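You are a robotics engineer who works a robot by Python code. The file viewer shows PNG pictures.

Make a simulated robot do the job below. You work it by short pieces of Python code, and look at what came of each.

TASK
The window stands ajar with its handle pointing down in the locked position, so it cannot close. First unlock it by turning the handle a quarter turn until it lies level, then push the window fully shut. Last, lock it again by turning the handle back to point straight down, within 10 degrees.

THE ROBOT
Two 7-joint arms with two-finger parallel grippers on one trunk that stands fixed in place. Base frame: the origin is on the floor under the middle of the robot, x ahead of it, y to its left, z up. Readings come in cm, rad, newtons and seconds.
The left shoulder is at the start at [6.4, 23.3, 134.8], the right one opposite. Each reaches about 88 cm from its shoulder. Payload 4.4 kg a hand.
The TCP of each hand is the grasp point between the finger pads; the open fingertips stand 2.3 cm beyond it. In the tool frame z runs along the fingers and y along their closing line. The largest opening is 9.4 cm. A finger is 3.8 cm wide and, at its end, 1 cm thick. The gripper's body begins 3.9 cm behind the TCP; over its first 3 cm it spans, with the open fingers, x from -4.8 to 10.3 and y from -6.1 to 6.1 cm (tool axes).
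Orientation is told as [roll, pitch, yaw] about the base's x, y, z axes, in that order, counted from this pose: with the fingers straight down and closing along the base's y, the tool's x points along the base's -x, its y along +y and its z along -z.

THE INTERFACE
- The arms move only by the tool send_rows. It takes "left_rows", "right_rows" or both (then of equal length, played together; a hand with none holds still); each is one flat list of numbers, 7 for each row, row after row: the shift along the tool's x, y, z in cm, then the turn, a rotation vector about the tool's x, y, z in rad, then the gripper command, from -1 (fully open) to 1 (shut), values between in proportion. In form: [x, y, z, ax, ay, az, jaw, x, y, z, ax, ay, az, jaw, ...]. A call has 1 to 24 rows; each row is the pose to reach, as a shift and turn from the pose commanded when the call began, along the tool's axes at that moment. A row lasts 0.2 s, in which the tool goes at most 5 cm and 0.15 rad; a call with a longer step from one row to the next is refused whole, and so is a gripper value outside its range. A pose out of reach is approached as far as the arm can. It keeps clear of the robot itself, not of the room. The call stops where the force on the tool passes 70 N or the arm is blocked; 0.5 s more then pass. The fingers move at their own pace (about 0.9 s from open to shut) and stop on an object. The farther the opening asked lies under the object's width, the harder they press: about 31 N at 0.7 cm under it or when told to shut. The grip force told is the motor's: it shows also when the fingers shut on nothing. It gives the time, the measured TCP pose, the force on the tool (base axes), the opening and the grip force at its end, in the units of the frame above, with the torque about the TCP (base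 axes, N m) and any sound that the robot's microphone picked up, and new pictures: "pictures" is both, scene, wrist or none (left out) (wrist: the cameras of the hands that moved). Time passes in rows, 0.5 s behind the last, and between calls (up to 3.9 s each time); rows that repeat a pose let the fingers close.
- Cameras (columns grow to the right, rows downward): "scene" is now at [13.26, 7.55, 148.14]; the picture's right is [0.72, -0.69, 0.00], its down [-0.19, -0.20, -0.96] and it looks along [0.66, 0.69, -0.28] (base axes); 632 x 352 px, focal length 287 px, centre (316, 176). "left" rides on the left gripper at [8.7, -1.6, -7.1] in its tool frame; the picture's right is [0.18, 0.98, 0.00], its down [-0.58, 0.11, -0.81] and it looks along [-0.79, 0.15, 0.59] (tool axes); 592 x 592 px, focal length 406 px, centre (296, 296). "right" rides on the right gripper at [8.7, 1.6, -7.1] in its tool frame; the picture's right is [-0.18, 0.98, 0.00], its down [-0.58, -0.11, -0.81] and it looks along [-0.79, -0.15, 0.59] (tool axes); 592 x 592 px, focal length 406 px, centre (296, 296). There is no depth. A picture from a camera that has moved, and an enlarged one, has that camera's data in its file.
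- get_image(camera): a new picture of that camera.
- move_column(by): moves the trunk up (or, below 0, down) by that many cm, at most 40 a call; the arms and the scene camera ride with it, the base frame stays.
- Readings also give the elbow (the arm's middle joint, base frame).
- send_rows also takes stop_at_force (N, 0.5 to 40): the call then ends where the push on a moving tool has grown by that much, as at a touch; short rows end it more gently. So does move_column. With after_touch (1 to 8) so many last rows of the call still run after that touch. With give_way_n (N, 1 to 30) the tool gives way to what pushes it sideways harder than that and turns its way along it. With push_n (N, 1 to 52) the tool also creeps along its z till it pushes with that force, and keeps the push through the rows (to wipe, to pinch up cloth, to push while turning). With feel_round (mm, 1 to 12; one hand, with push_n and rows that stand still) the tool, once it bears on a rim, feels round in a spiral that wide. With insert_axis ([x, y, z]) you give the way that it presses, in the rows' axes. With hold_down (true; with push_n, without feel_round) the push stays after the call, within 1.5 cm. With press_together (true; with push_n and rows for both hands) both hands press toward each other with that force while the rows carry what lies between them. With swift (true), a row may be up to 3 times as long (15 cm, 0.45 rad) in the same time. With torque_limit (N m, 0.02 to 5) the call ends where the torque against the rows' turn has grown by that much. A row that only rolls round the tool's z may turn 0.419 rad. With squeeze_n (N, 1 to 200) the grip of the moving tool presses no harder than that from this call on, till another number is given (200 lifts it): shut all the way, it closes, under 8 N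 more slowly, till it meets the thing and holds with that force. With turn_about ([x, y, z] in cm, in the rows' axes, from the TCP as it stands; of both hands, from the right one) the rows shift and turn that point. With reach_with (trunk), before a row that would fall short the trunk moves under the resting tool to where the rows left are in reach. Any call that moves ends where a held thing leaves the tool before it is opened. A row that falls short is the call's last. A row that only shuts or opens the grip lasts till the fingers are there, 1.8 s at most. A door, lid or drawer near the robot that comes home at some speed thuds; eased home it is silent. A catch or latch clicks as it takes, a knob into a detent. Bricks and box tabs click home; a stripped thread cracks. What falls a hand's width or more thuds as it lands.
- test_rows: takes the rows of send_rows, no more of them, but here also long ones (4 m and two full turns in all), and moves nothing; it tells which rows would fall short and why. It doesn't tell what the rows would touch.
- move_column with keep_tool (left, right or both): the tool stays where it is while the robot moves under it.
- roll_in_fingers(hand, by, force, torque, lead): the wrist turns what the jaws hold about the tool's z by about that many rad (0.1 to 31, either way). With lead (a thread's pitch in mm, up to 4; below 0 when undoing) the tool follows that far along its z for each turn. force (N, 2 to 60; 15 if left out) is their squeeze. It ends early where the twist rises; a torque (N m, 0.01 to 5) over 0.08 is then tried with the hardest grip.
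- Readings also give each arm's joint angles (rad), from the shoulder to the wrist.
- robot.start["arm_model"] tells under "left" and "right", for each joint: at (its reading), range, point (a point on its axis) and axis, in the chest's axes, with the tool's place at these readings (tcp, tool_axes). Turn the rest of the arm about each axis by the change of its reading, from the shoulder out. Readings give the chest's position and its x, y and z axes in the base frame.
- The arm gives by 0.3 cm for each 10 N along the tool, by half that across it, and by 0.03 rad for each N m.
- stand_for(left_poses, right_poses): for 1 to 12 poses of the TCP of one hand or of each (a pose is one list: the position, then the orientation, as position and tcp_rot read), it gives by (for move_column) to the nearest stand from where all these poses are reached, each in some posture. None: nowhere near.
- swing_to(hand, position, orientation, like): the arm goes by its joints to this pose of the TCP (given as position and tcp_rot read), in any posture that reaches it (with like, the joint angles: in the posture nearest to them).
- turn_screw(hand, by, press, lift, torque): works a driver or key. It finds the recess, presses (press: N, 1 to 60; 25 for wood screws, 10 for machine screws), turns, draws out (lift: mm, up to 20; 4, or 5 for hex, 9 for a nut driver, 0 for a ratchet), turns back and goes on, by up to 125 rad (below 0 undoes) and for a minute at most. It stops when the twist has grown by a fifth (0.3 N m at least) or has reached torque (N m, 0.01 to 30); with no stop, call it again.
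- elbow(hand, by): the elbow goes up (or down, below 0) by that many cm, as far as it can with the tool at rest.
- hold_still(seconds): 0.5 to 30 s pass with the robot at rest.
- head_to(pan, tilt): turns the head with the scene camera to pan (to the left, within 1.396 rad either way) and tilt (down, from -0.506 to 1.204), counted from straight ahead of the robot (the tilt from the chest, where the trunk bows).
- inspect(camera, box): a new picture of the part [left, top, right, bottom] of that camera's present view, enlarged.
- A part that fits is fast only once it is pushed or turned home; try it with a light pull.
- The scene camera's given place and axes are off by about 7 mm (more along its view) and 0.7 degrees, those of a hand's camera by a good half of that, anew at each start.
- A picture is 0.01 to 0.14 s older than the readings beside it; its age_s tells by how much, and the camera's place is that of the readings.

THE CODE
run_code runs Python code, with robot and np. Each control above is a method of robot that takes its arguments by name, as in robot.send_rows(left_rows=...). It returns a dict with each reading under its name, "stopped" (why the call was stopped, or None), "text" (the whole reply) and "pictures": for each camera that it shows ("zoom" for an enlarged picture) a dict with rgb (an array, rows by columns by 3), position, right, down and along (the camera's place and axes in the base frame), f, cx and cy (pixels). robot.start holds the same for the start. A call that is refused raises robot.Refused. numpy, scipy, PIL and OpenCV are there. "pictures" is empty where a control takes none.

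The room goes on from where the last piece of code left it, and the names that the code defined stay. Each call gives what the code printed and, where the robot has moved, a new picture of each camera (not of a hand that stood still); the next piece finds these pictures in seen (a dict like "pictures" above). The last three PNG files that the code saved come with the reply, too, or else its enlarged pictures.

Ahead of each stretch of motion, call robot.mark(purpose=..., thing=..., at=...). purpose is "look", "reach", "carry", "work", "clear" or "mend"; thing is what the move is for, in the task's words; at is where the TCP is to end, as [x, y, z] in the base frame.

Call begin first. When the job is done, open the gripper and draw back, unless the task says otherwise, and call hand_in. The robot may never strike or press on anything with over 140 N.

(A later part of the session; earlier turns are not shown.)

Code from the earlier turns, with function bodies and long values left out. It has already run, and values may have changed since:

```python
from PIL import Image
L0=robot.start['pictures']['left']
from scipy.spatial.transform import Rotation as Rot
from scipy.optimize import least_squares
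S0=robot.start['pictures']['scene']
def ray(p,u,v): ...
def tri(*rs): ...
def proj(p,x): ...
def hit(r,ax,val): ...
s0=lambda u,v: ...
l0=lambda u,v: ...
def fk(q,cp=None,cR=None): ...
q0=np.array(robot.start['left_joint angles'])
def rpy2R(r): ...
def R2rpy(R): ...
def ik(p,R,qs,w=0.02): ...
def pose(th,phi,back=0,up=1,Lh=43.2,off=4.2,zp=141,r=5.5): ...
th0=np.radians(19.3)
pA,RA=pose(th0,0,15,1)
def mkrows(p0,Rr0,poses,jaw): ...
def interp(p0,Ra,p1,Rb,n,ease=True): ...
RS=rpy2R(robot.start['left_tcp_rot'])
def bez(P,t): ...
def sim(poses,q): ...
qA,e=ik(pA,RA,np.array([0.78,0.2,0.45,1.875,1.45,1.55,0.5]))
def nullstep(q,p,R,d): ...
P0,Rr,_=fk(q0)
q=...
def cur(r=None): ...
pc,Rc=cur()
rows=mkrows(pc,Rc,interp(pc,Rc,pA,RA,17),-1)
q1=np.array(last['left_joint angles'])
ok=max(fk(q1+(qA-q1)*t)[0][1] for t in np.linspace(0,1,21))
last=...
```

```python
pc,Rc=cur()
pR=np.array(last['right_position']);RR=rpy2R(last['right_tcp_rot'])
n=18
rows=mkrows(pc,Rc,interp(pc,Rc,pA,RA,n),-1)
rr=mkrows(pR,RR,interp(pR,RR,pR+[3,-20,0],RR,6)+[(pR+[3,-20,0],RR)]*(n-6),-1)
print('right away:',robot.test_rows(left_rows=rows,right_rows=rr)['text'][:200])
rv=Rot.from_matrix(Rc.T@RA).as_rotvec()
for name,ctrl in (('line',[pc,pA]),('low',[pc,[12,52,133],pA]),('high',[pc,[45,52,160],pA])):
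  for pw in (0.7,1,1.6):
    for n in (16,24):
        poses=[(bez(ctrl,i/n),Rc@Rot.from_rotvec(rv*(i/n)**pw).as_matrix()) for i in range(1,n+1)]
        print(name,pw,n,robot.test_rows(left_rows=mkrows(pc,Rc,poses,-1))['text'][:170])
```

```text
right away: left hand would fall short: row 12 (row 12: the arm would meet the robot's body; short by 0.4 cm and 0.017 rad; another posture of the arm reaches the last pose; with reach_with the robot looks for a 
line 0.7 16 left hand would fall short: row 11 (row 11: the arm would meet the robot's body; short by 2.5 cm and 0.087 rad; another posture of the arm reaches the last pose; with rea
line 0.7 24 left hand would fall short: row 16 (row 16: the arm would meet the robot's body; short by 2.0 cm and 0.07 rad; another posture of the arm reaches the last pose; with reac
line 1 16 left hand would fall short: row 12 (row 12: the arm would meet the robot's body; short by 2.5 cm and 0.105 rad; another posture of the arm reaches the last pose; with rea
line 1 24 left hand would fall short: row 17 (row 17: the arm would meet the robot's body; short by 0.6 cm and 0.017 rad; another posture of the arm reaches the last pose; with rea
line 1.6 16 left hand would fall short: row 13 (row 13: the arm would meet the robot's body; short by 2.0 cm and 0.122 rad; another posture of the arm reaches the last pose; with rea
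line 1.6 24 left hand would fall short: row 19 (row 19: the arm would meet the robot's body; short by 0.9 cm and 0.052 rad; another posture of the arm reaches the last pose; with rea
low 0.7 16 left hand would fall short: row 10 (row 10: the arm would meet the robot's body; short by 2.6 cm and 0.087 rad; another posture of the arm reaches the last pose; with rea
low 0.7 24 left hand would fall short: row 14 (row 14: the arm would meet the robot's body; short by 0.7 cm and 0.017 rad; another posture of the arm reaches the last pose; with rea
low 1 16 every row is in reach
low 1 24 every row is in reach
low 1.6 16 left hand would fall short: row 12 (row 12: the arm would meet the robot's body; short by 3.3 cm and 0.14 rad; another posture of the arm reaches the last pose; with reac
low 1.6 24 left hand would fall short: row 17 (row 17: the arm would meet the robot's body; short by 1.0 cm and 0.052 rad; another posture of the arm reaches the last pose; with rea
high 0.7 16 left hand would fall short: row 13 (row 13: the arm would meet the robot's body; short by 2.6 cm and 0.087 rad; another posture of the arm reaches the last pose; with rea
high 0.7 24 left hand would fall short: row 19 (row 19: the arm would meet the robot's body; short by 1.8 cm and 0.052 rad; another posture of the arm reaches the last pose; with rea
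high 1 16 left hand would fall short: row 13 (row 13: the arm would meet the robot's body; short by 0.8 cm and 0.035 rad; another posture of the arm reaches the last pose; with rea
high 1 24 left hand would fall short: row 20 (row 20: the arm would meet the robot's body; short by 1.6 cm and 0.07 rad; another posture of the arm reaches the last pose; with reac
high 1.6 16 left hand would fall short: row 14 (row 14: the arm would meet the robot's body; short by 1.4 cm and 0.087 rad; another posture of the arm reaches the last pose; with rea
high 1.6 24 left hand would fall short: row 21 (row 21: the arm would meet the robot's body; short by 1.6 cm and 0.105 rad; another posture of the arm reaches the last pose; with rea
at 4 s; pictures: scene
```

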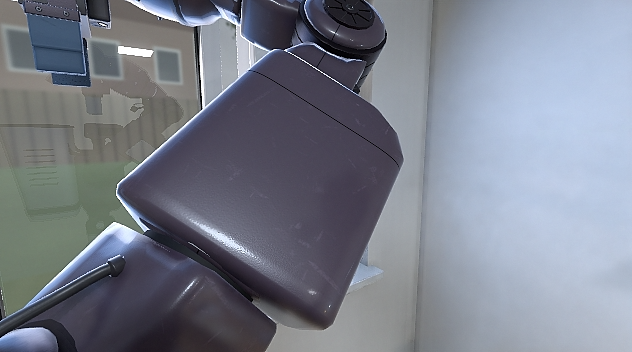

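```python
n=16
poses=[(bez([pc,[12,52,133],pA],i/n),Rc@Rot.from_rotvec(rv*(i/n)).as_matrix()) for i in range(1,n+1)]
robot.mark(purpose="reach", thing="window handle", at=pA.tolist())
last=robot.send_rows(left_rows=mkrows(pc,Rc,poses,-1))
print(last['text'])
```

```text
clock: 7.0
left_position: [25.06, 52.11, 137.48]
left_tcp_rot: [0.434, 0.95, -0.431]
left_wrist_force: [-0.1, 0.4, 0.6]
left_wrist_torque: [-0.01, 0.02, 0.0]
left_finger_gap: 9.42
left_gripper_force: 0.1
left_joint angles: [1.401, -0.054, 1.145, 2.354, 1.162, 1.206, 0.403]
left_elbow: [43.3, 15.35, 124.28]
left hand out of reach, approached as far as the arm can: row 11 (row 11: the arm would meet the robot's body; short by 3.1 cm and 0.122 rad)
right_position: [31.64, 2.11, 152.79]
right_tcp_rot: [0.001, -0.001, -0.001]
right_wrist_force: [0.5, 0.2, 0.2]
right_wrist_torque: [-0.03, 0.0, 0.07]
right_finger_gap: 9.4
right_gripper_force: 0.0
right_joint angles: [2.224, 0.784, -1.072, 1.801, -0.757, 1.784, -1.442]
right_elbow: [33.63, -30.99, 159.35]
left joints allow a turn about the tool's z of: [0.0, 0.0]
trunk travel left (down, up): [-31.7, 7.1]
chest position: [3.34, -0.14, 130.79]
chest axes: [[0.9999, -0.0001, -0.0122], [0.0001, 1.0, 0.0], [0.0122, 0.0, 0.9999]]
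head pan, tilt: [0.951, 0.15]
at 7 s; pictures: scene, left
```

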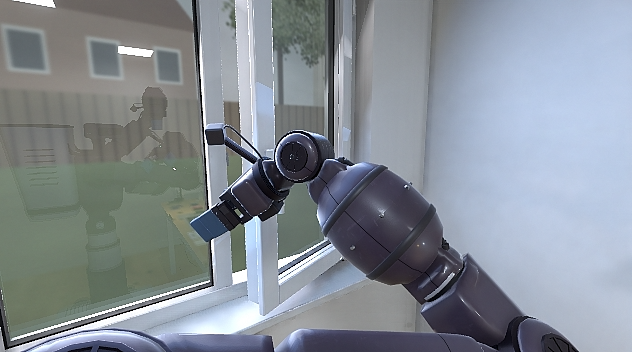

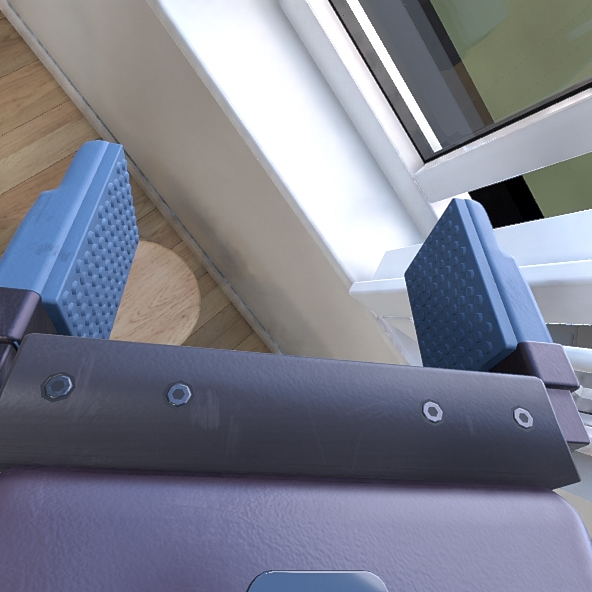

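```python
S3=seen['scene'];L1=seen['left']
pc,Rc=cur()
for n in (7,10):
    print(robot.test_rows(left_rows=mkrows(pc,Rc,interp(pc,Rc,pA,RA,n),-1))['text'])
print('sash corner',tri(ray(S3,263,316),ray(L1,351,291),l0(240,459)))
q=np.array(last['left_joint angles'])
for qq in sim(interp(pc,Rc,pA,RA,7),q): print(qq,fk(qq)[2][3])
z=robot.inspect(camera="scene",box=[200,100,380,330])
```

```text
left hand would fall short: row 1, 2, 3, 4, 5, 6, 7 (row 1: the arm would meet the robot's body; short by 2.3 cm and 0.07 rad; another posture of the arm reaches the last pose; with reach_with the robot looks for a place from which the rows are in reach)
left hand would fall short: row 1, 2, 3, 4, 5, 6, 7, 8, 9, 10 (row 1: the arm would meet the robot's body; short by 1.5 cm and 0.052 rad; another posture of the arm reaches the last pose; with reach_with the robot looks for a place from which the rows are in reach)
sash corner (array([ 38.497,  69.452, 103.981]), [0.9676737144283805, 0.42081827453173376, 0.5574307974080913])
[ 1.363 -0.091  1.132  2.321  1.162  1.191  0.441] [ 42.592  14.627 122.845]
[ 1.309 -0.137  1.108  2.265  1.15   1.167  0.494] [ 41.608  13.548 120.669]
[ 1.252 -0.175  1.078  2.192  1.13   1.136  0.549] [ 40.548  12.783 118.534]
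[ 1.198 -0.198  1.045  2.107  1.106  1.102  0.599] [ 39.632  12.503 116.712]
[ 1.154 -0.204  1.014  2.021  1.08   1.068  0.639] [ 38.977  12.662 115.31 ]
[ 1.121 -0.2    0.988  1.944  1.057  1.039  0.667] [ 38.589  13.073 114.342]
[ 1.101 -0.192  0.971  1.89   1.041  1.019  0.684] [ 38.405  13.488 113.777]
at 7 s; pictures: scene, 056_zoom.png
```

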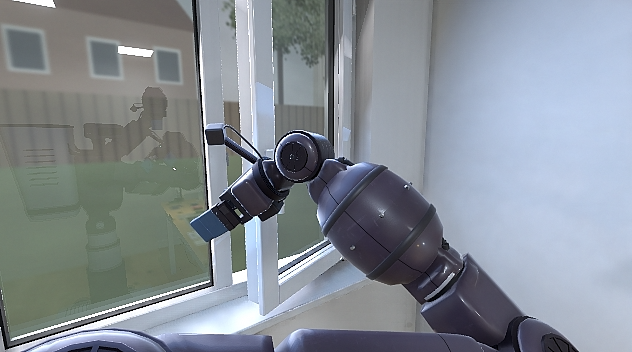

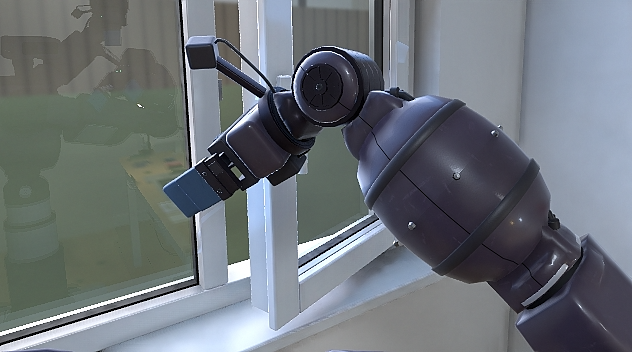

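```python
robot.mark(purpose="reach", thing="window handle", at=pA.tolist())
assert max(fk(q+(qA-q)*t)[0][1] for t in np.linspace(0,1,21))<56
try:
    last=robot.swing_to(hand="left",position=pA.tolist(),orientation=R2rpy(RA).tolist(),like=qA.tolist())
except robot.Refused as ex:
    print('refused',ex)
    last=robot.elbow(hand="left",by=-10)
    pc,Rc=cur()
    print(robot.test_rows(left_rows=mkrows(pc,Rc,interp(pc,Rc,pA,RA,7),-1))['text'])
print(last['text'])
```

```text
refused it found no way there; nothing moved
left hand would fall short: row 1, 2, 3, 4, 5, 6, 7 (row 1: the arm would meet the robot's body; short by 2.3 cm and 0.07 rad; another posture of the arm reaches the last pose; with reach_with the robot looks for a place from which the rows are in reach)
clock: 7.4
left_position: [25.09, 52.1, 137.49]
left_tcp_rot: [0.434, 0.95, -0.431]
left_wrist_force: [0.6, 0.9, -0.1]
left_wrist_torque: [0.02, -0.01, 0.0]
left_finger_gap: 9.42
left_gripper_force: 0.0
left_joint angles: [1.403, -0.054, 1.145, 2.354, 1.162, 1.208, 0.405]
left_elbow: [43.3, 15.35, 124.28]
left hand out of reach, approached as far as the arm can: row 1
right_position: [31.66, 2.11, 152.78]
right_tcp_rot: [0.001, -0.001, -0.001]
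right_wrist_force: [-0.2, 0.9, -0.4]
right_wrist_torque: [0.0, -0.02, -0.02]
right_finger_gap: 9.4
right_gripper_force: 0.1
right_joint angles: [2.224, 0.784, -1.072, 1.801, -0.757, 1.784, -1.442]
right_elbow: [33.63, -30.99, 159.35]
trunk travel left (down, up): [-31.7, 7.1]
chest position: [3.35, -0.14, 130.79]
chest axes: [[0.9999, 0.0, -0.0124], [0.0, 1.0, 0.0], [0.0124, 0.0, 0.9999]]
head pan, tilt: [0.951, 0.15]
at 7 s; pictures: scene
```

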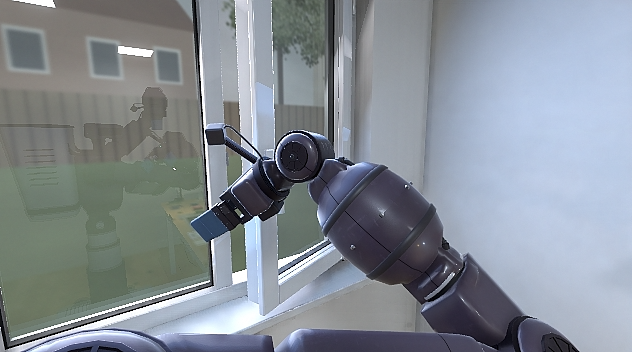

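```python
pc,Rc=cur();q=np.array(last['left_joint angles']);Pm,Rm,_=fk(q)
for i in range(6):
    for sg in (1,-1):
        d=np.zeros(6);d[i]=sg*(3 if i<3 else 0.12)
        T=Rot.from_rotvec(d[3:]).as_matrix()
        t=robot.test_rows(left_rows=mkrows(pc,Rc,[(pc+d[:3],T@Rc)],-1))['text']
        print(d,ik(Pm+d[:3],T@Rm,q)[0]-q,t[:125])
for sg in (1,-1):
    print(robot.test_rows(left_rows=[0,0,0,0,0,0.3*sg,-1])['text'][:130])
print(robot.test_rows(right_rows=[0,-4,0,0,0,0,-1])['text'][:130])
```

```text
[3. 0. 0. 0. 0. 0.] [-0.014 -0.019 -0.01  -0.075 -0.031  0.046  0.092] left hand would fall short: row 1 (row 1: the arm would meet the robot's body; short by 3.0 cm and 0.0 rad; another posture o
[-3.  0.  0.  0.  0.  0.] [ 0.017  0.029  0.01   0.07   0.039 -0.044 -0.101] every row is in reach
[0. 3. 0. 0. 0. 0.] [ 0.001  0.076  0.048 -0.051  0.058 -0.021 -0.013] every row is in reach
[ 0. -3.  0.  0.  0.  0.] [-0.004 -0.078 -0.053  0.044 -0.066  0.024  0.021] left hand would fall short: row 1 (row 1: the arm would meet the robot's body; short by 3.0 cm and 0.0 rad; another posture o
[0. 0. 3. 0. 0. 0.] [ 0.055  0.04  -0.038 -0.04  -0.05   0.01  -0.027] every row is in reach
[ 0.  0. -3.  0.  0.  0.] [-0.056 -0.042  0.039  0.033  0.052 -0.008  0.034] left hand would fall short: row 1 (row 1: the arm would meet the robot's body; short by 3.0 cm and 0.0 rad; another posture o
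[0.   0.   0.   0.12 0.   0.  ] [-0.06  -0.029 -0.03   0.03   0.043 -0.064  0.056] left hand would fall short: row 1 (row 1: the arm would meet the robot's body; short by 0.0 cm and 0.122 rad; another posture
[ 0.    0.    0.   -0.12  0.    0.  ] [ 0.055  0.032  0.031 -0.033 -0.046  0.063 -0.051] every row is in reach
[0.   0.   0.   0.   0.12 0.  ] [-0.042 -0.013 -0.008 -0.012 -0.048 -0.032 -0.028] left hand would fall short: row 1 (row 1: the arm would meet the robot's body; short by 0.0 cm and 0.122 rad; another posture
[ 0.    0.    0.    0.   -0.12  0.  ] [0.041 0.013 0.009 0.015 0.051 0.03  0.026] every row is in reach
[0.   0.   0.   0.   0.   0.12] [-0.031  0.028 -0.012 -0.048 -0.086  0.057  0.119] every row is in reach
[ 0.    0.    0.    0.    0.   -0.12] [ 0.029 -0.02   0.01   0.048  0.098 -0.041 -0.136] left hand would fall short: row 1 (row 1: the arm would meet the robot's body; short by 0.0 cm and 0.105 rad; another posture
left hand would fall short: row 1 (row 1: the arm would meet the robot's body; short by 0.0 cm and 0.209 rad; another posture of t
every row is in reach
every row is in reach
at 7 s; pictures: scene
```

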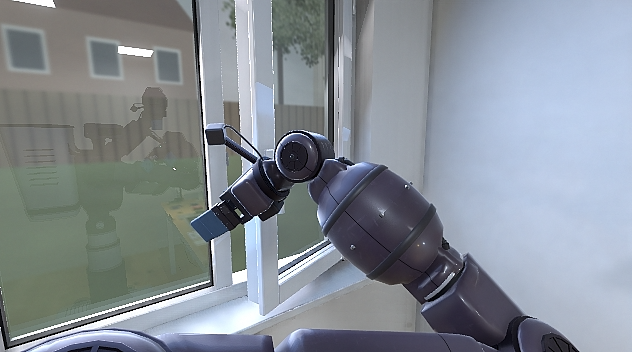

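```python
job=[pose(th0,0,0),pose(th0,np.pi/4),pose(th0,np.pi/2),pose(0,np.pi/2),pose(0,np.pi/4),pose(0,0),pose(0,0,14)]
rv=Rot.from_matrix(Rc.T@RA).as_rotvec()
def clear(poses,half=4.0):
    m=99
    for p,R in poses:
        for sx in (-1.9,1.9):
            for sy in (-half,half):
                t=p+R@[sx,sy,2.3]
                m=min(m,np.hypot(t[0]-42.8,t[1]-66)-1.2,np.hypot(t[0]-38.5,t[1]-69.2))
    return m
for back in (9,11,13):
  for zz in (0,2):
    pB,RB=pose(th0,0,back);pB=pB+[0,0,zz]
    for ctrl in ([pc,[28,58,139],pB],[pc,[27,58,145],[42,56,146],pB]):
        n=9
        poses=[(bez(ctrl,i/n),Rc@Rot.from_rotvec(rv*(i/n)).as_matrix()) for i in range(1,n+1)]
        qs=sim(poses,q)
        print(back,zz,len(ctrl),'clear %.1f'%clear(poses),qs[-1][:3],robot.test_rows(left_rows=mkrows(pc,Rc,poses+job,-1))['text'][:130])
qq=q.copy()
for k in range(5):
    qq=nullstep(qq,Pm,Rm,0.15);print(qq,fk(qq)[2][3])
```

```text
9 0 3 clear 4.0 [ 1.091 -0.086  1.034] left hand would fall short: row 1, 2, 3, 4, 5, 6, 7, 8, 9, 10, 11, 12 (row 1: the arm would meet the robot's body; short by 1.4 cm
9 0 4 clear 4.3 [ 1.091 -0.086  1.033] left hand would fall short: row 6 (row 6: the arm would meet the robot's body; short by 2.2 cm and 0.052 rad; another posture of t
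9 2 3 clear 4.0 [ 1.126 -0.067  1.027] left hand would fall short: row 1, 2, 3, 4, 5, 6, 7, 8, 9, 10, 11, 12 (row 1: the arm would meet the robot's body; short by 1.4 cm
9 2 4 clear 4.3 [ 1.126 -0.067  1.027] left hand would fall short: row 6 (row 6: the arm would meet the robot's body; short by 1.5 cm and 0.035 rad; another posture of t
11 0 3 clear 5.0 [ 1.091 -0.121  1.008] left hand would fall short: row 1, 2, 3, 4, 5, 6, 7, 8, 9, 10, 11, 12 (row 1: the arm would meet the robot's body; short by 1.4 cm
11 0 4 clear 4.8 [ 1.089 -0.119  1.005] left hand would fall short: row 6 (row 6: the arm would meet the robot's body; short by 2.8 cm and 0.07 rad; another posture of th
11 2 3 clear 5.0 [ 1.126 -0.101  1.001] left hand would fall short: row 1, 2, 3, 4, 5, 6, 7, 8, 9, 10, 11, 12 (row 1: the arm would meet the robot's body; short by 1.4 cm
11 2 4 clear 4.8 [ 1.125 -0.101  0.999] left hand would fall short: row 6 (row 6: the arm would meet the robot's body; short by 2.2 cm and 0.052 rad; another posture of t
13 0 3 clear 6.0 [ 1.091 -0.154  0.982] left hand would fall short: row 1, 2, 3, 4, 5, 6, 7, 8, 9, 10, 11, 12 (row 1: the arm would meet the robot's body; short by 1.4 cm
13 0 4 clear 5.3 [ 1.087 -0.152  0.977] left hand would fall short: row 5 (row 5: the arm would meet the robot's body; short by 0.4 cm and 0.017 rad; another posture of t
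13 2 3 clear 6.0 [ 1.126 -0.135  0.976] left hand would fall short: row 1, 2, 3, 4, 5, 6, 7, 8, 9, 10, 11, 12 (row 1: the arm would meet the robot's body; short by 1.4 cm
13 2 4 clear 5.3 [ 1.123 -0.133  0.972] left hand would fall short: row 6 (row 6: the arm would meet the robot's body; short by 2.8 cm and 0.07 rad; another posture of th
[ 1.326 -0.016  1.073  2.352  1.199  1.293  0.369] [ 43.084  17.554 122.29 ]
[1.251 0.029 1.003 2.35  1.233 1.38  0.335] [ 42.739  19.824 120.135]
[1.179 0.08  0.936 2.347 1.264 1.471 0.305] [ 42.197  22.29  118.14 ]
[1.109 0.136 0.873 2.345 1.294 1.565 0.277] [ 41.45   24.929 116.341]
[1.043 0.198 0.814 2.342 1.323 1.661 0.252] [ 40.497  27.715 114.775]
at 7 s; pictures: scene
```

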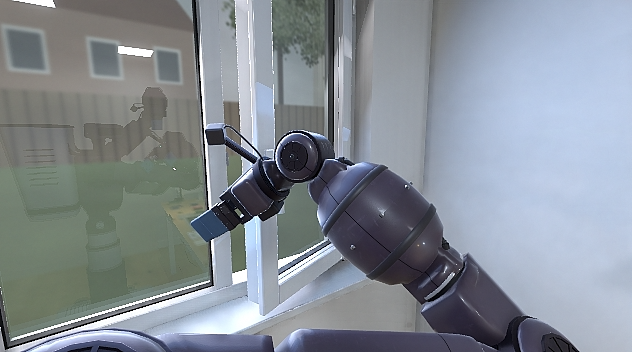

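```python
pV=pc+[0.5,5,1.5]
rows=mkrows(pc,Rc,interp(pc,Rc,pV,Rc,2),[-0.7,-0.4])
t=robot.test_rows(left_rows=rows)['text'];print(t)
assert t.startswith('every')
robot.mark(purpose="mend", thing="window handle", at=pV.tolist())
last=robot.send_rows(left_rows=rows)
last=robot.elbow(hand="left",by=-13)
print(last['text'])
pc,Rc=cur();q=np.array(last['left_joint angles'])
pB,RB=pose(th0,0,12)
poses=interp(pc,Rc,pB,RB,8)
print(clear(poses),sim(poses,q)[-1],robot.test_rows(left_rows=mkrows(pc,Rc,poses+job,-0.4))['text'])
```

```text
every row is in reach
clock: 10.0
left_position: [25.65, 57.23, 139.0]
left_tcp_rot: [0.435, 0.951, -0.431]
left_wrist_force: [-0.5, 0.3, 0.0]
left_wrist_torque: [0.01, 0.03, 0.02]
left_finger_gap: 6.61
left_gripper_force: 0.0
left_joint angles: [0.92, 0.445, 0.782, 2.218, 1.499, 1.855, 0.253]
left_elbow: [37.44, 37.57, 113.94]
right_position: [31.74, 2.15, 152.9]
right_tcp_rot: [0.001, -0.001, -0.001]
right_wrist_force: [0.4, 0.4, 0.1]
right_wrist_torque: [0.0, 0.01, -0.01]
right_finger_gap: 9.4
right_gripper_force: 0.1
right_joint angles: [2.222, 0.784, -1.073, 1.803, -0.759, 1.782, -1.44]
right_elbow: [33.79, -31.09, 159.4]
trunk travel left (down, up): [-31.7, 7.1]
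chest position: [3.26, -0.02, 131.01]
chest axes: [[0.9999, -0.0002, -0.0116], [0.0002, 1.0, -0.0007], [0.0116, 0.0007, 0.9999]]
head pan, tilt: [0.951, 0.15]
5.4641730501062495 [0.725 0.312 0.423 1.877 1.566 1.598 0.497] every row is in reach
at 10 s; pictures: scene, left
```

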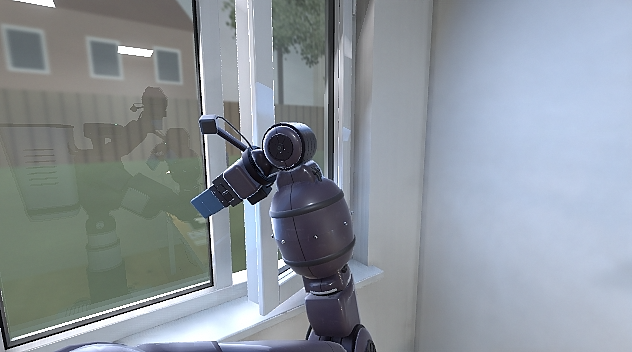

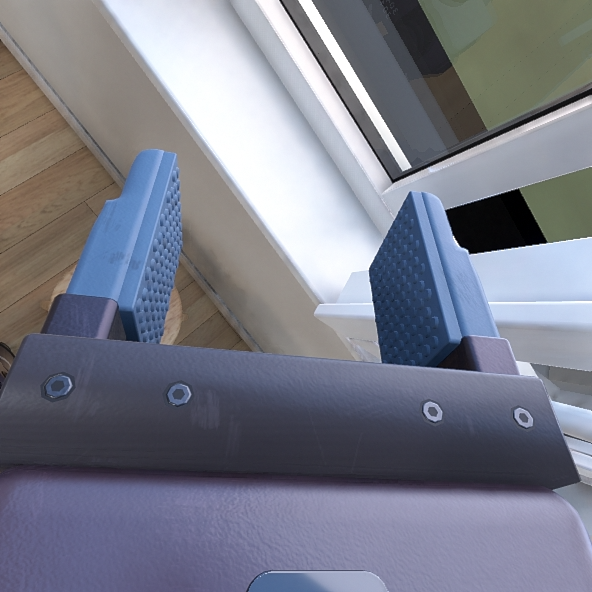

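```python
L2=seen['left']
robot.mark(purpose="reach", thing="window handle", at=pB.tolist())
last=robot.send_rows(left_rows=mkrows(pc,Rc,poses,-0.4))
print(last['text'])
```

```text
clock: 12.2
left_position: [46.69, 54.2, 135.32]
left_tcp_rot: [-2.114, 1.568, 2.942]
left_wrist_force: [0.2, -0.1, -0.4]
left_wrist_torque: [0.03, -0.01, 0.02]
left_finger_gap: 6.61
left_gripper_force: 0.1
left_joint angles: [0.77, 0.206, 0.511, 1.874, 1.477, 1.484, 0.511]
left_elbow: [34.33, 29.74, 106.45]
right_position: [31.63, 2.07, 152.81]
right_tcp_rot: [0.001, -0.001, -0.001]
right_wrist_force: [-0.4, 0.1, -0.1]
right_wrist_torque: [0.0, 0.0, 0.02]
right_finger_gap: 9.4
right_gripper_force: 0.0
right_joint angles: [2.222, 0.784, -1.073, 1.803, -0.759, 1.782, -1.44]
right_elbow: [34.04, -31.29, 159.58]
left joints allow a turn about the tool's z of: [3.491, -2.443]
trunk travel left (down, up): [-31.7, 7.1]
chest position: [3.33, -0.05, 130.94]
chest axes: [[0.9999, 0.0, -0.0117], [0.0, 1.0, 0.0], [0.0117, 0.0, 0.9999]]
head pan, tilt: [0.951, 0.15]
at 12 s; pictures: scene, left
```

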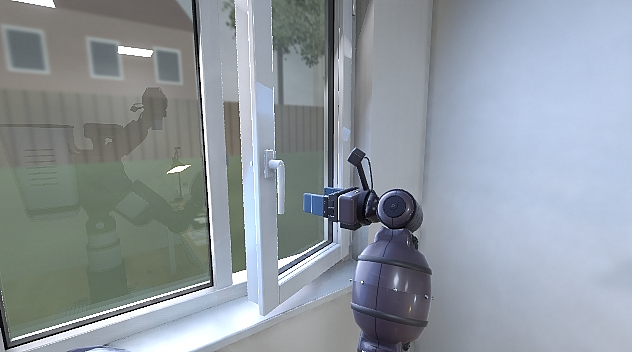

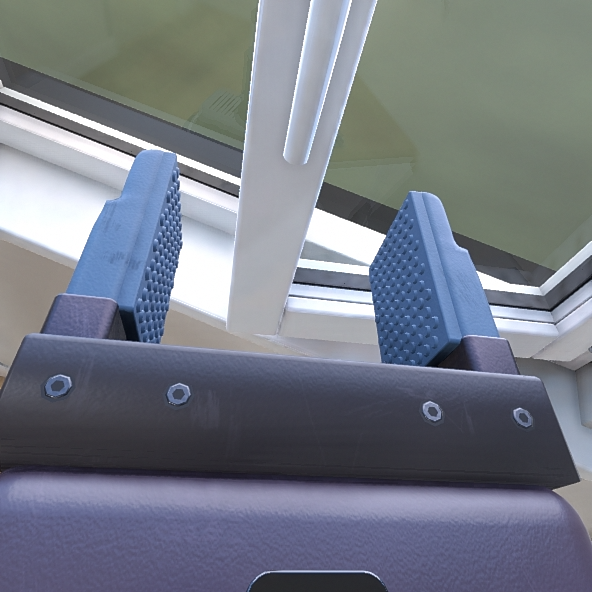

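```python
S4=seen['scene'];L3=seen['left']
Z0=z0=None
Zs=robot.inspect(camera="scene",box=[225,140,365,220])['pictures']['zoom']
Zl=robot.inspect(camera="left",box=[210,0,410,200])['pictures']['zoom']
Zb=robot.inspect(camera="scene",box=[200,220,390,326])['pictures']['zoom']
for Z in (Zs,Zl,Zb): print({k:v for k,v in Z.items() if k!='rgb'})
for nme,Z in (('a',Zs),('b',Zl),('c',Zb)):
    im=Image.fromarray(Z['rgb']);im.resize((im.width*2,im.height*2),Image.BICUBIC).save(nme+'.png')
```

```text
{'position': array([ 12.08,   8.45, 149.64]), 'right': array([ 0.814, -0.581,  0.   ]), 'down': array([-0.087, -0.121, -0.989]), 'along': array([ 0.575,  0.805, -0.149]), 'f': 1261.0, 'cx': 408.4, 'cy': 158.4, 'age_s': 0.111}
{'position': array([ 47.42,  47.06, 144.08]), 'right': array([0.926, 0.33 , 0.182]), 'down': array([ 0.372, -0.722, -0.583]), 'along': array([-0.061,  0.608, -0.792]), 'f': 1203.3, 'cx': 254.6, 'cy': 876.2, 'age_s': 0.088}
{'position': array([ 12.08,   8.45, 149.64]), 'right': array([ 0.814, -0.581,  0.   ]), 'down': array([-0.087, -0.121, -0.989]), 'along': array([ 0.575,  0.805, -0.149]), 'f': 951.7, 'cx': 385.7, 'cy': -146.1, 'age_s': 0.111}
at 12 s; pictures: a.png, b.png, c.png
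```

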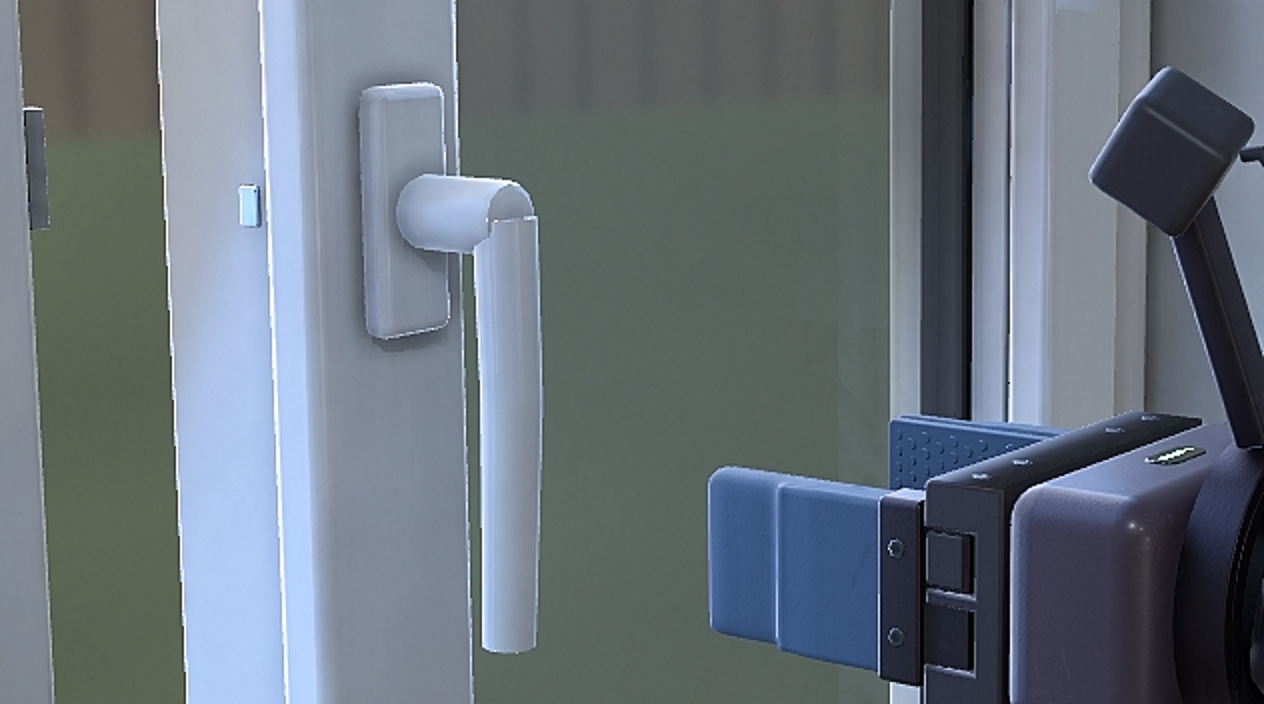

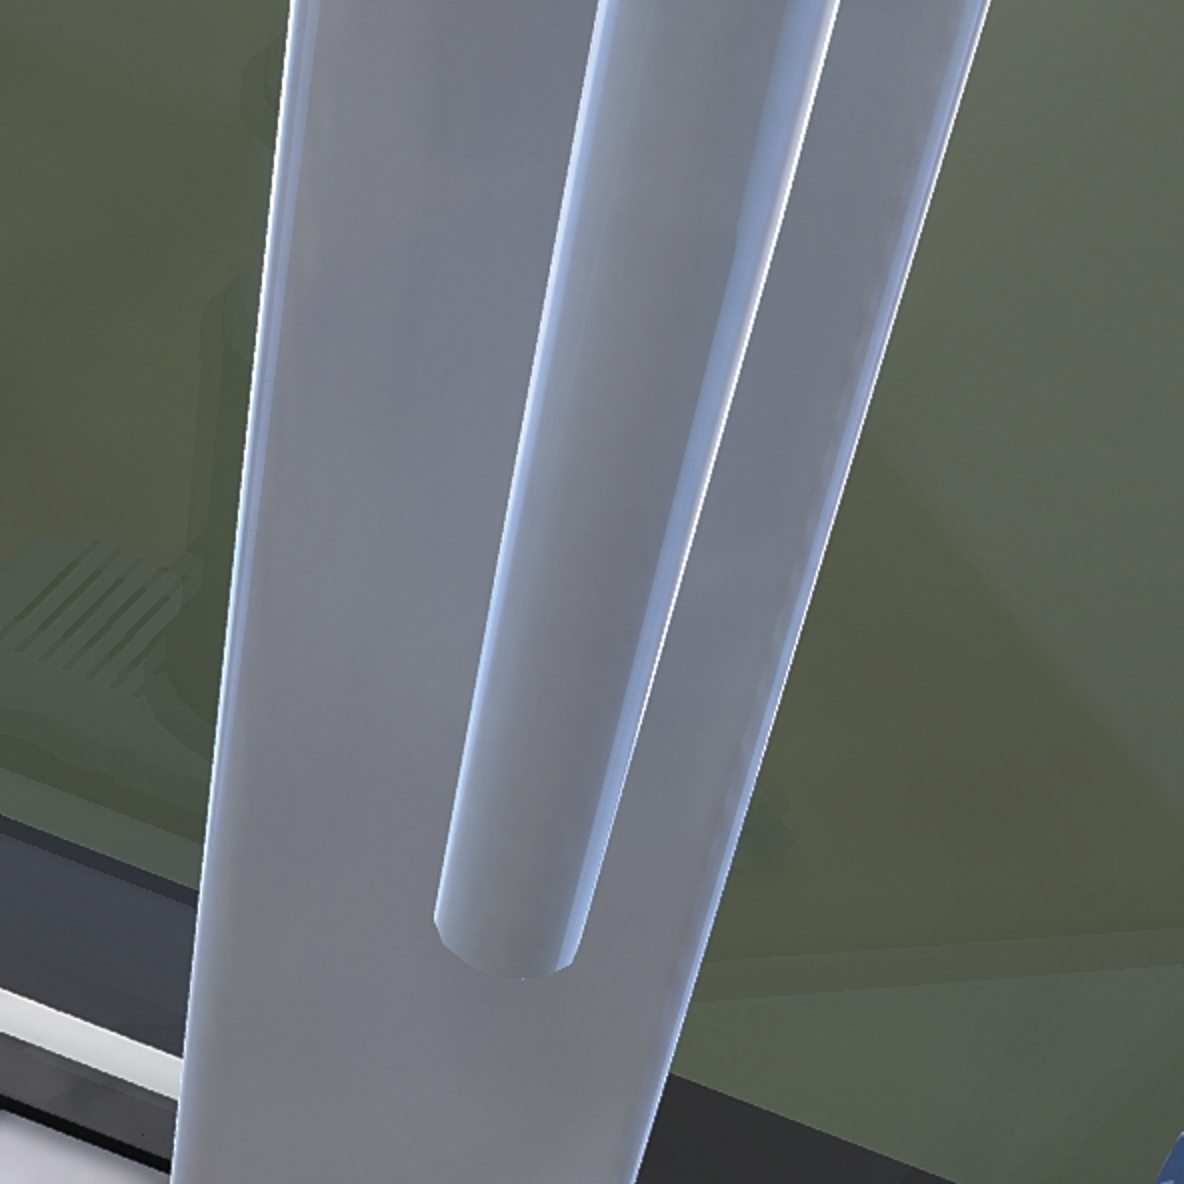

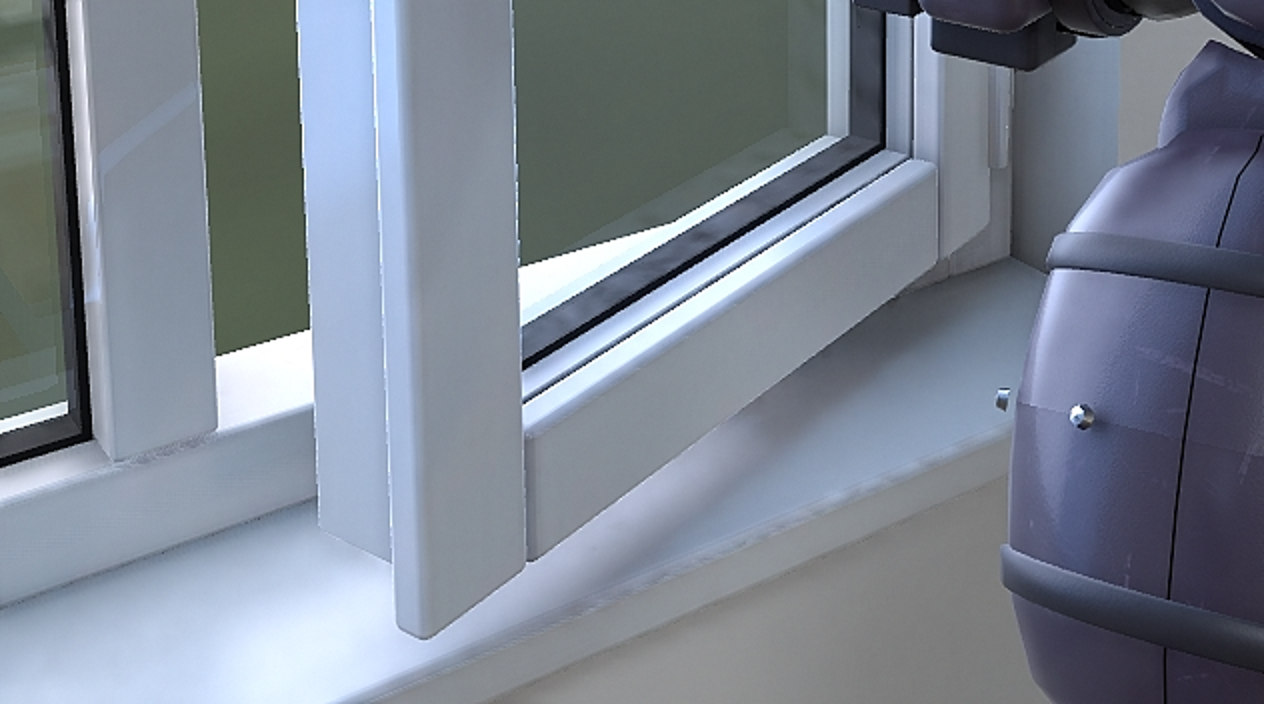

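```python
zs=lambda u,v: ray(Zs,u/2,v/2); zl=lambda u,v: ray(Zl,u/2,v/2); zb=lambda u,v: ray(Zb,u/2,v/2)
pc,Rc=cur();print(Rc)
for t in ([1.9,-4.3,2.3],[-1.9,-4.3,2.3],[1.9,3.3,2.3],[0,-4.3,2.3],[8.7,-1.6,-7.1]):
    print(t,proj(Zs,pc+Rc@t)*2)
for t in ([1.9,-3.3,2.3],[1.9,3.3,2.3],[-1.9,3.3,2.3],[-1.9,-3.3,2.3]):
    print('left cam',t,proj(L3,pc+Rc@t))
z0=lambda u,v: ray(L0,255+u*250/592,130+v*250/592)
print('tip all',tri(zs(509,648),zl(508,935),l0(203,861)))
print('tip hand',tri(zl(508,935),l0(203,861)))
print('neck outer',tri(zs(500,215),z0(236,545)))
print('neck base',tri(zs(420,211),z0(290,544)))
print('cam',tri(zs(249,206),z0(387,528)))
print('sash corner',tri(zb(424,638),ray(L3,227,331),l0(236,459),ray(L2,315,316),ray(L1,350,294)))
print('sash corner hand only',tri(ray(L3,227,331),l0(236,459),ray(L2,315,316),ray(L1,350,294)))
print('hinge',tri(zb(998,168),l0(250,940)),tri(s0(412,503),l0(250,940)))
for z in (103,104):
    a=hit(zb(428,638),2,z);b=hit(zb(988,224),2,z);print(a,b,np.degrees(np.arctan2(*(b-a)[[1,0]])))
a=hit(zb(0,608),2,100);b=hit(zb(1010,257),2,100);print('wall',a,b,np.degrees(np.arctan2(*(b-a)[[1,0]])))
a=hit(ray(L3,293,283),2,110);b=hit(ray(L3,551,311),2,110);print('L3 rail',a,b,np.degrees(np.arctan2(*(b-a)[[1,0]])))
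for uv in ((508,935),(618,440),(718,0)): print(hit(zl(*uv),1,65.5))
```

```text
[[ 0.003  0.942 -0.337]
 [-0.001  0.337  0.942]
 [ 1.    -0.002  0.001]]
[1.9, -4.3, 2.3] [693.183 497.521]
[-1.9, -4.3, 2.3] [693.958 662.229]
[1.9, 3.3, 2.3] [880.216 442.838]
[0, -4.3, 2.3] [693.572 580.284]
[8.7, -1.6, -7.1] [1131.336  210.785]
left cam [1.9, -3.3, 2.3] [189.117 157.362]
left cam [1.9, 3.3, 2.3] [424.129 194.058]
left cam [-1.9, 3.3, 2.3] [378.412 276.139]
left cam [-1.9, -3.3, 2.3] [191.793 253.421]
tip all (array([ 43.051,  66.598, 130.326]), [0.5982929930881743, 0.1267629278110175, 0.6975033250317805])
tip hand (array([ 42.893,  66.837, 129.911]), [0.34545085354938193, 0.34545085354938276])
neck outer (array([ 42.972,  66.477, 141.916]), [0.6580150651074625, 0.658015065107505])
neck base (array([ 42.099,  69.202, 141.929]), [0.550634014067477, 0.5506340140675289])
cam (array([ 39.082,  73.323, 142.018]), [0.4097503083817537, 0.4097503083817691])
sash corner (array([ 38.693,  69.438, 103.829]), [1.015292513596518, 0.23106416561518048, 0.6150323587872579, 0.27097079341898456, 0.40428782993447004])
sash corner hand only (array([ 38.651,  69.737, 103.008]), [0.30209925041011054, 0.27575953951143406, 0.12594880084256996, 0.14977150092857916])
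hinge (array([ 80.728,  83.467, 107.924]), [0.6535404954032137, 0.6535404954031726]) (array([ 81.678,  83.876, 107.151]), [0.5691309015862044, 0.569130901586208])
[ 40.509  71.147 103.   ] [ 84.026  87.304 103.   ] 20.3696734070764
[ 39.9    69.802 104.   ] [ 82.483  85.613 104.   ] 20.369673407076426
wall [ 28.486  87.533 100.   ] [ 86.535  88.057 100.   ] 0.5167416684193701
L3 rail [ 43.921  74.698 110.   ] [ 73.445  85.478 110.   ] 20.05942798992054
[ 43.36   65.5   131.232]
[ 43.392  65.5   135.626]
[ 43.428  65.5   138.497]
at 12 s; pictures: none, as the robot has not moved
```

```python
def camR(p): return np.c_[p['right'],p['down'],p['along']]
# observations: (cam id, picture, ray, point name or known point)
obs=[(0,Zs,zs(509,648),'tip'),(1,Zl,zl(508,935),'tip'),(1,L0,l0(203,861),'tip'),
(0,Zs,zs(500,215),'neck'),(1,L0,z0(236,545),'neck'),
(0,Zs,zs(420,211),'base'),(1,L0,z0(290,544),'base'),
(0,Zs,zs(249,206),'cam'),(1,L0,z0(387,528),'cam'),
(0,Zb,zb(424,638),'corner'),(1,L3,ray(L3,227,331),'corner'),(1,L0,l0(236,459),'corner'),(1,L2,ray(L2,315,316),'corner'),(1,L1,ray(L1,350,294),'corner'),
(0,Zb,zb(998,168),'hinge'),(1,L0,l0(250,940),'hinge'),(0,S0,s0(412,503),'hinge'),
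(0,S0,s0(638,660),'sill'),(1,L0,l0(104,893),'sill'),
(0,Zb,zb(92,441),'glass'),(1,L0,l0(622,430),'glass'),(1,L1,ray(L1,425,164),'glass'),(1,L2,ray(L2,392,182),'glass'),
(0,Zb,zb(885,150),'g2'),(1,L3,ray(L3,551,311),'g2'),
(0,Zs,zs(710,551),pc+Rc@[0,-4.3,2.3]),(0,Zs,zs(891,420),pc+Rc@[1.85,3.3,2.3]),
(1,L3,ray(L3,177,154),pc+Rc@[1.85,-3.3,2.3]),(1,L3,ray(L3,413,192),pc+Rc@[1.85,3.3,2.3]),(1,L3,ray(L3,370,270),pc+Rc@[-1.85,3.3,2.3])]
names=sorted({o[3] for o in obs if isinstance(o[3],str)})
def corr(x,c,p,r):
    C=camR(p);return r[0]+C@x[6*c:6*c+3],Rot.from_rotvec(C@x[6*c+3:6*c+6]).apply(r[1])
def f(x):
    res=list(x[0:3]/0.5)+list(x[3:6]/0.008)+list(x[6:9]/0.3)+list(x[9:12]/0.005)
    for c,p,r,nm in obs:
        X=x[12+3*names.index(nm):15+3*names.index(nm)] if isinstance(nm,str) else nm
        o,d=corr(x,c,p,r);dist=np.linalg.norm(X-o)
        res+=list(np.cross(X-o,d)/np.hypot(0.1,dist*0.002))
    return np.array(res)
x0=np.r_[np.zeros(12),np.concatenate([tri(*[o[2] for o in obs if isinstance(o[3],str) and o[3]==n])[0] for n in names])]
sol=least_squares(f,x0);X=sol.x;print(X[:12],sol.cost)
PT={n:X[12+3*i:15+3*i] for i,n in enumerate(names)}
for n in names: print(n,PT[n])
for uv in ((508,935),(618,440),(718,0)): print(hit(corr(X,1,Zl,zl(*uv)),1,PT['tip'][1]))
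for uv in ((509,648),(511,450),(507,260),(510,216)): print(hit(corr(X,0,Zs,zs(*uv)),1,PT['tip'][1]))
```

```text
[-0.022  0.337 -0.601 -0.005 -0.006 -0.001  0.259  0.126 -0.044 -0.004
  0.004 -0.003] 10.269614315893772
base [ 42.162  69.908 141.616]
cam [ 39.067  74.018 141.731]
corner [ 39.225  70.052 102.776]
g2 [ 75.009  86.858 108.73 ]
glass [ 32.445  90.593 103.521]
hinge [ 82.095  84.974 106.475]
neck [ 43.075  67.181 141.587]
sill [88.705 73.68  98.435]
tip [ 43.282  67.345 129.769]
[ 43.32   67.345 129.848]
[ 43.33   67.345 134.701]
[ 43.352  67.345 137.868]
[ 43.295  67.345 129.805]
[ 43.47   67.345 135.311]
[ 43.457  67.345 140.497]
[ 43.571  67.345 141.672]
at 12 s; pictures: none, as the robot has not moved
```

```python
th0=np.radians(20.1)
n0=np.array([np.sin(th0),-np.cos(th0),0])
RG=np.c_[[0,0,1.],np.cross(-n0,[0,0,1.]),-n0]
pG=np.array([43.33,67.2,135.15])
cmd=(pB.copy(),RB.copy())
poses=interp(pc,Rc,pG,RG,6)+[(pG,RG)]
robot.mark(purpose="reach", thing="window handle", at=pG.tolist())
last=robot.send_rows(left_rows=mkrows(pc,Rc,poses[:-1],[-0.4,-0.4,-0.3,-0.2,0,0.15]))
print(last['text'])
```

```text
clock: 13.7
left_position: [43.35, 67.12, 135.06]
left_tcp_rot: [-0.816, 1.568, -2.039]
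left_wrist_force: [-0.1, -0.6, 0.2]
left_wrist_torque: [-0.02, -0.01, -0.01]
left_finger_gap: 3.98
left_gripper_force: 0.0
left_joint angles: [0.737, 0.391, 0.717, 1.772, 1.686, 1.332, 0.534]
left_elbow: [33.0, 37.12, 107.76]
right_position: [31.65, 2.1, 152.82]
right_tcp_rot: [0.001, -0.001, -0.001]
right_wrist_force: [-0.1, -0.4, -0.1]
right_wrist_torque: [0.0, 0.01, -0.02]
right_finger_gap: 9.4
right_gripper_force: 0.0
right_joint angles: [2.222, 0.784, -1.072, 1.803, -0.759, 1.782, -1.44]
right_elbow: [34.04, -31.29, 159.58]
left joints allow a turn about the tool's z of: [3.84, -2.443]
trunk travel left (down, up): [-31.7, 7.1]
chest position: [3.35, -0.03, 130.92]
chest axes: [[0.9999, 0.0, -0.0119], [0.0, 1.0, -0.0001], [0.0119, 0.0001, 0.9999]]
head pan, tilt: [0.951, 0.15]
at 14 s; pictures: scene, left
```

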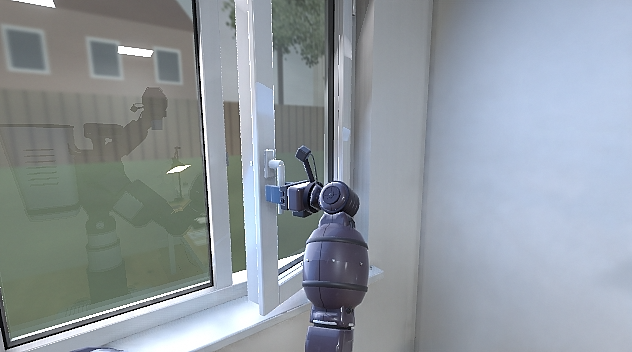

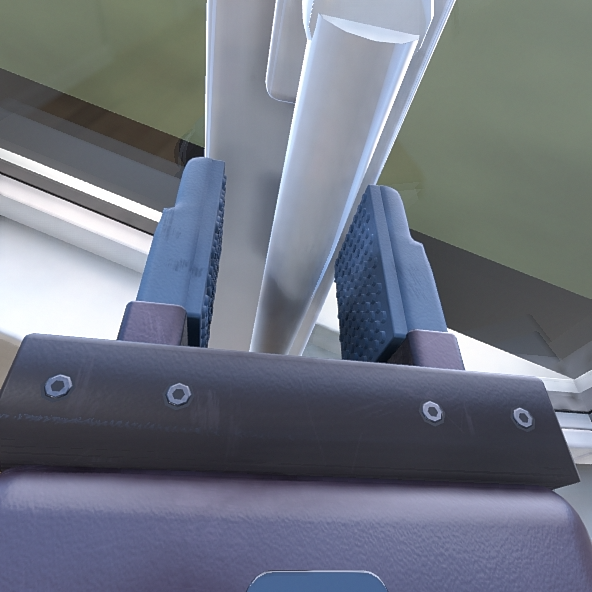

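```python
L4=seen['left'];pc,Rc=cur()
Zs2=robot.inspect(camera="scene",box=[225,140,365,220])['pictures']['zoom']
im=Image.fromarray(Zs2['rgb']);im.resize((im.width*2,im.height*2),Image.BICUBIC).save('a.png')
def tool_hit(p,u,v,z):
    o,d=corr(X,1,p,ray(p,u,v));o=Rc.T@(o-pc);d=Rc.T@d
    return o+d*(z-o[2])/d[2]
for z in (-0.5,0,0.3):
    print(z,[tool_hit(L4,*uv,z) for uv in ((318,15),(420,38),(279,200),(352,212),(251,350),(301,355))])
P,e=tri(corr(X,1,L4,ray(L4,369,27)),corr(X,0,Zs,zs(512,218)));print(P,e,Rc.T@(P-pc))
print([tool_hit(L4,*uv,2.3) for uv in ((225,161),(368,185))])
```

```text
-0.5 [array([ 6.567, -0.679, -0.5  ]), array([ 6.563,  0.885, -0.5  ]), array([ 3.1, -0.7, -0.5]), array([ 3.07 ,  0.912, -0.5  ]), array([-3.573, -0.618, -0.5  ]), array([-3.605,  1.131, -0.5  ])]
0 [array([ 6.399, -0.623,  0.   ]), array([6.395, 1.058, 0.   ]), array([ 2.674, -0.645,  0.   ]), array([2.641, 1.087, 0.   ]), array([-4.499, -0.557,  0.   ]), array([-4.532,  1.322, -0.   ])]
0.3 [array([ 6.299, -0.59 ,  0.3  ]), array([6.295, 1.162, 0.3  ]), array([ 2.418, -0.613,  0.3  ]), array([2.384, 1.192, 0.3  ]), array([-5.054, -0.521,  0.3  ]), array([-5.089,  1.437,  0.3  ])]
[ 43.54   67.111 141.566] [0.08324567062947107, 0.08324567062948197] [ 6.506  0.162 -0.086]
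[array([ 1.78, -2.05,  2.3 ]), array([1.745, 2.038, 2.3  ])]
at 14 s; pictures: a.png
```

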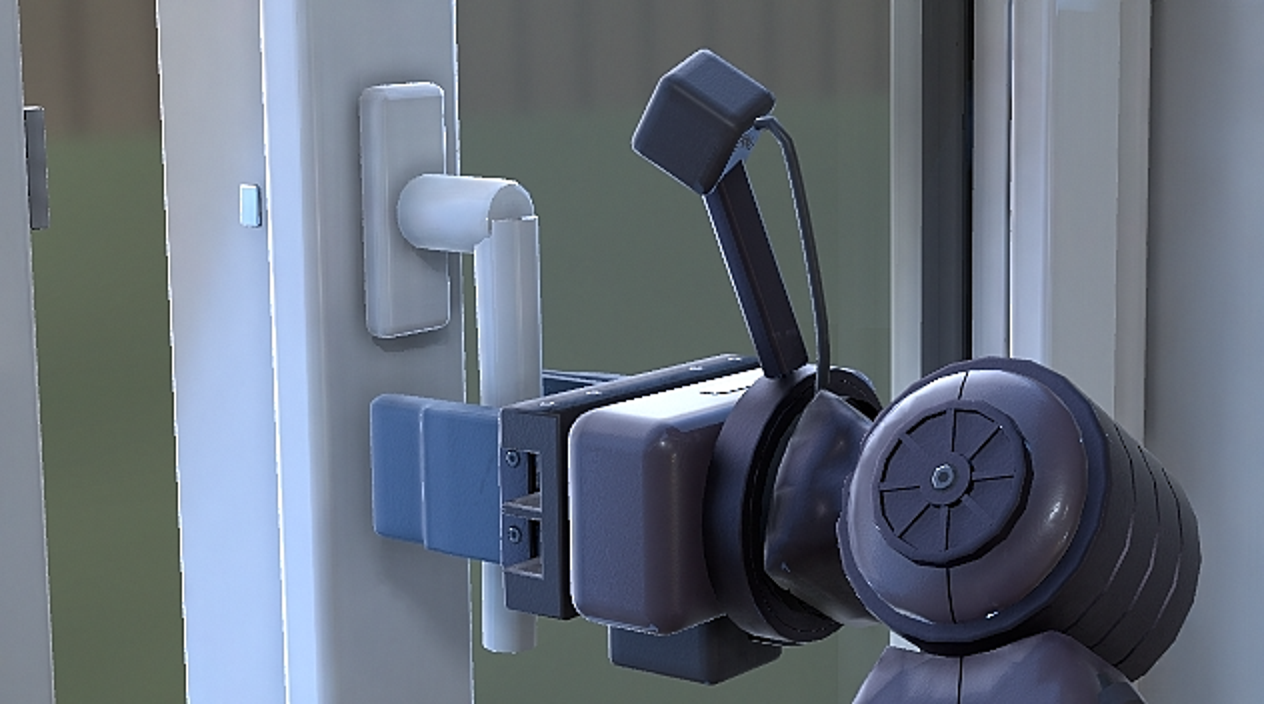

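```python
def show(r):
    print('t',r['clock'],'pos',r['left_position'],'F',r['left_wrist_force'],'T',r['left_wrist_torque'],'gap',r['left_finger_gap'],'grip',r['left_gripper_force'],'q',r['left_joint angles'],'stopped',r['stopped'])
    for l in r['text'].split('\n'):
        if not l.startswith(('clock','left_','right_','trunk','chest','head')): print('   ',l)
robot.mark(purpose="reach", thing="window handle", at=(pc+Rc@[0,0.2,0]).tolist())
last=robot.send_rows(left_rows=[0,0.2,0,0,0,0,0.4, 0,0.2,0,0,0,0,1]);show(last)
pg,Rg=cur();piv0=pg+Rg@[6.5,0,0]
assert 1.0<last['left_finger_gap']<2.6
robot.mark(purpose="work", thing="window handle", at=(piv0+Rg@[0,6.5,0]).tolist())
n=14;rows=[]
for i in range(1,n+1): rows+=[0,0,0,0,0,-np.pi/2*i/n,1]
last=robot.send_rows(left_rows=rows,turn_about=[6.5,0,0],stop_at_force=22);show(last)
```

```text
t 14.6 pos [43.59, 67.24, 135.11] F [-1.9, -0.3, 0.1] T [0.0, -0.05, 0.08] gap 1.66 grip 31.2 q [0.74, 0.393, 0.714, 1.765, 1.682, 1.333, 0.539] stopped None
    left joints allow a turn about the tool's z of: [3.84, -2.443]
t 15.8 pos [44.03, 67.5, 135.17] F [0.7, 0.0, 2.5] T [-0.07, 0.13, 0.08] gap 1.66 grip 31.5 q [0.754, 0.393, 0.723, 1.737, 1.663, 1.326, 0.644] stopped stopped in row 3 (left hand): the force on the tool changed by as much as was asked; the commanded pose now lies on the row's line, as far along as the tool got
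    left joints allow a turn about the tool's z of: [3.665, -2.269]
    stopped in row 3 (left hand): the force on the tool changed by as much as was asked; the commanded pose now lies on the row's line, as far along as the tool got
at 16 s; pictures: scene, left
```

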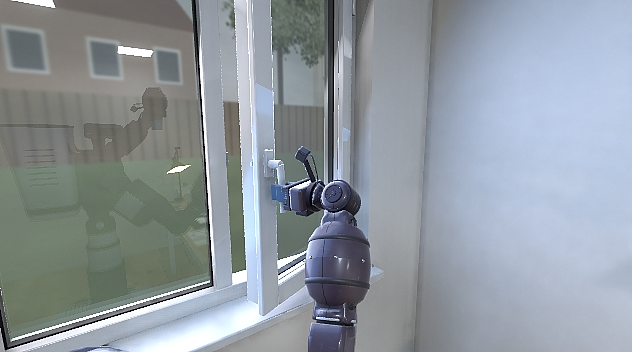

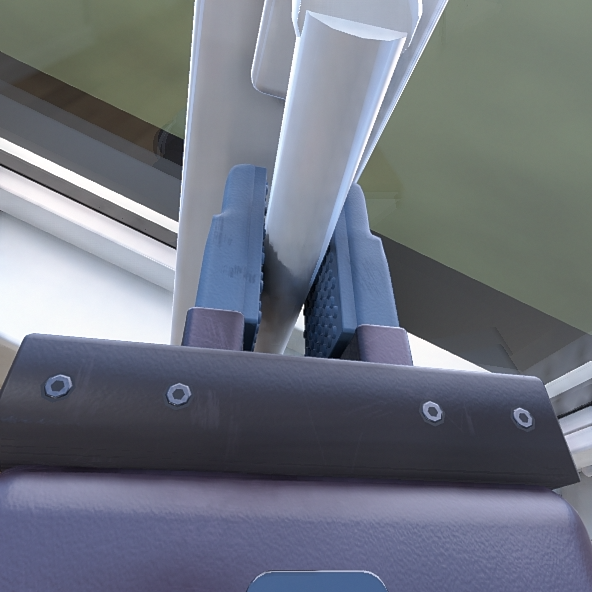

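```python
pc,Rc=cur();print('hand turn',np.degrees(Rot.from_matrix(Rg.T@Rc).as_rotvec()),Rg.T@(pc-pg),'pivot in tool',Rc.T@(piv0-pc))
L5=seen['left']
print([tool_hit(L5,*uv,0) for uv in ((307,11),(407,34),(268,200),(255,350))])
Zs3=robot.inspect(camera="scene",box=[225,140,365,220])['pictures']['zoom']
im=Image.fromarray(Zs3['rgb']);im.resize((im.width*2,im.height*2),Image.BICUBIC).save('a.png')
```

```text
hand turn [ 0.853  0.037 -5.061] [0.061 0.502 0.096] pivot in tool [ 6.458  0.067 -0.089]
[array([ 6.302, -0.736,  0.   ]), array([6.292, 0.881, 0.   ]), array([ 2.542, -0.824,  0.   ]), array([-4.502, -0.349,  0.   ])]
at 16 s; pictures: a.png
```

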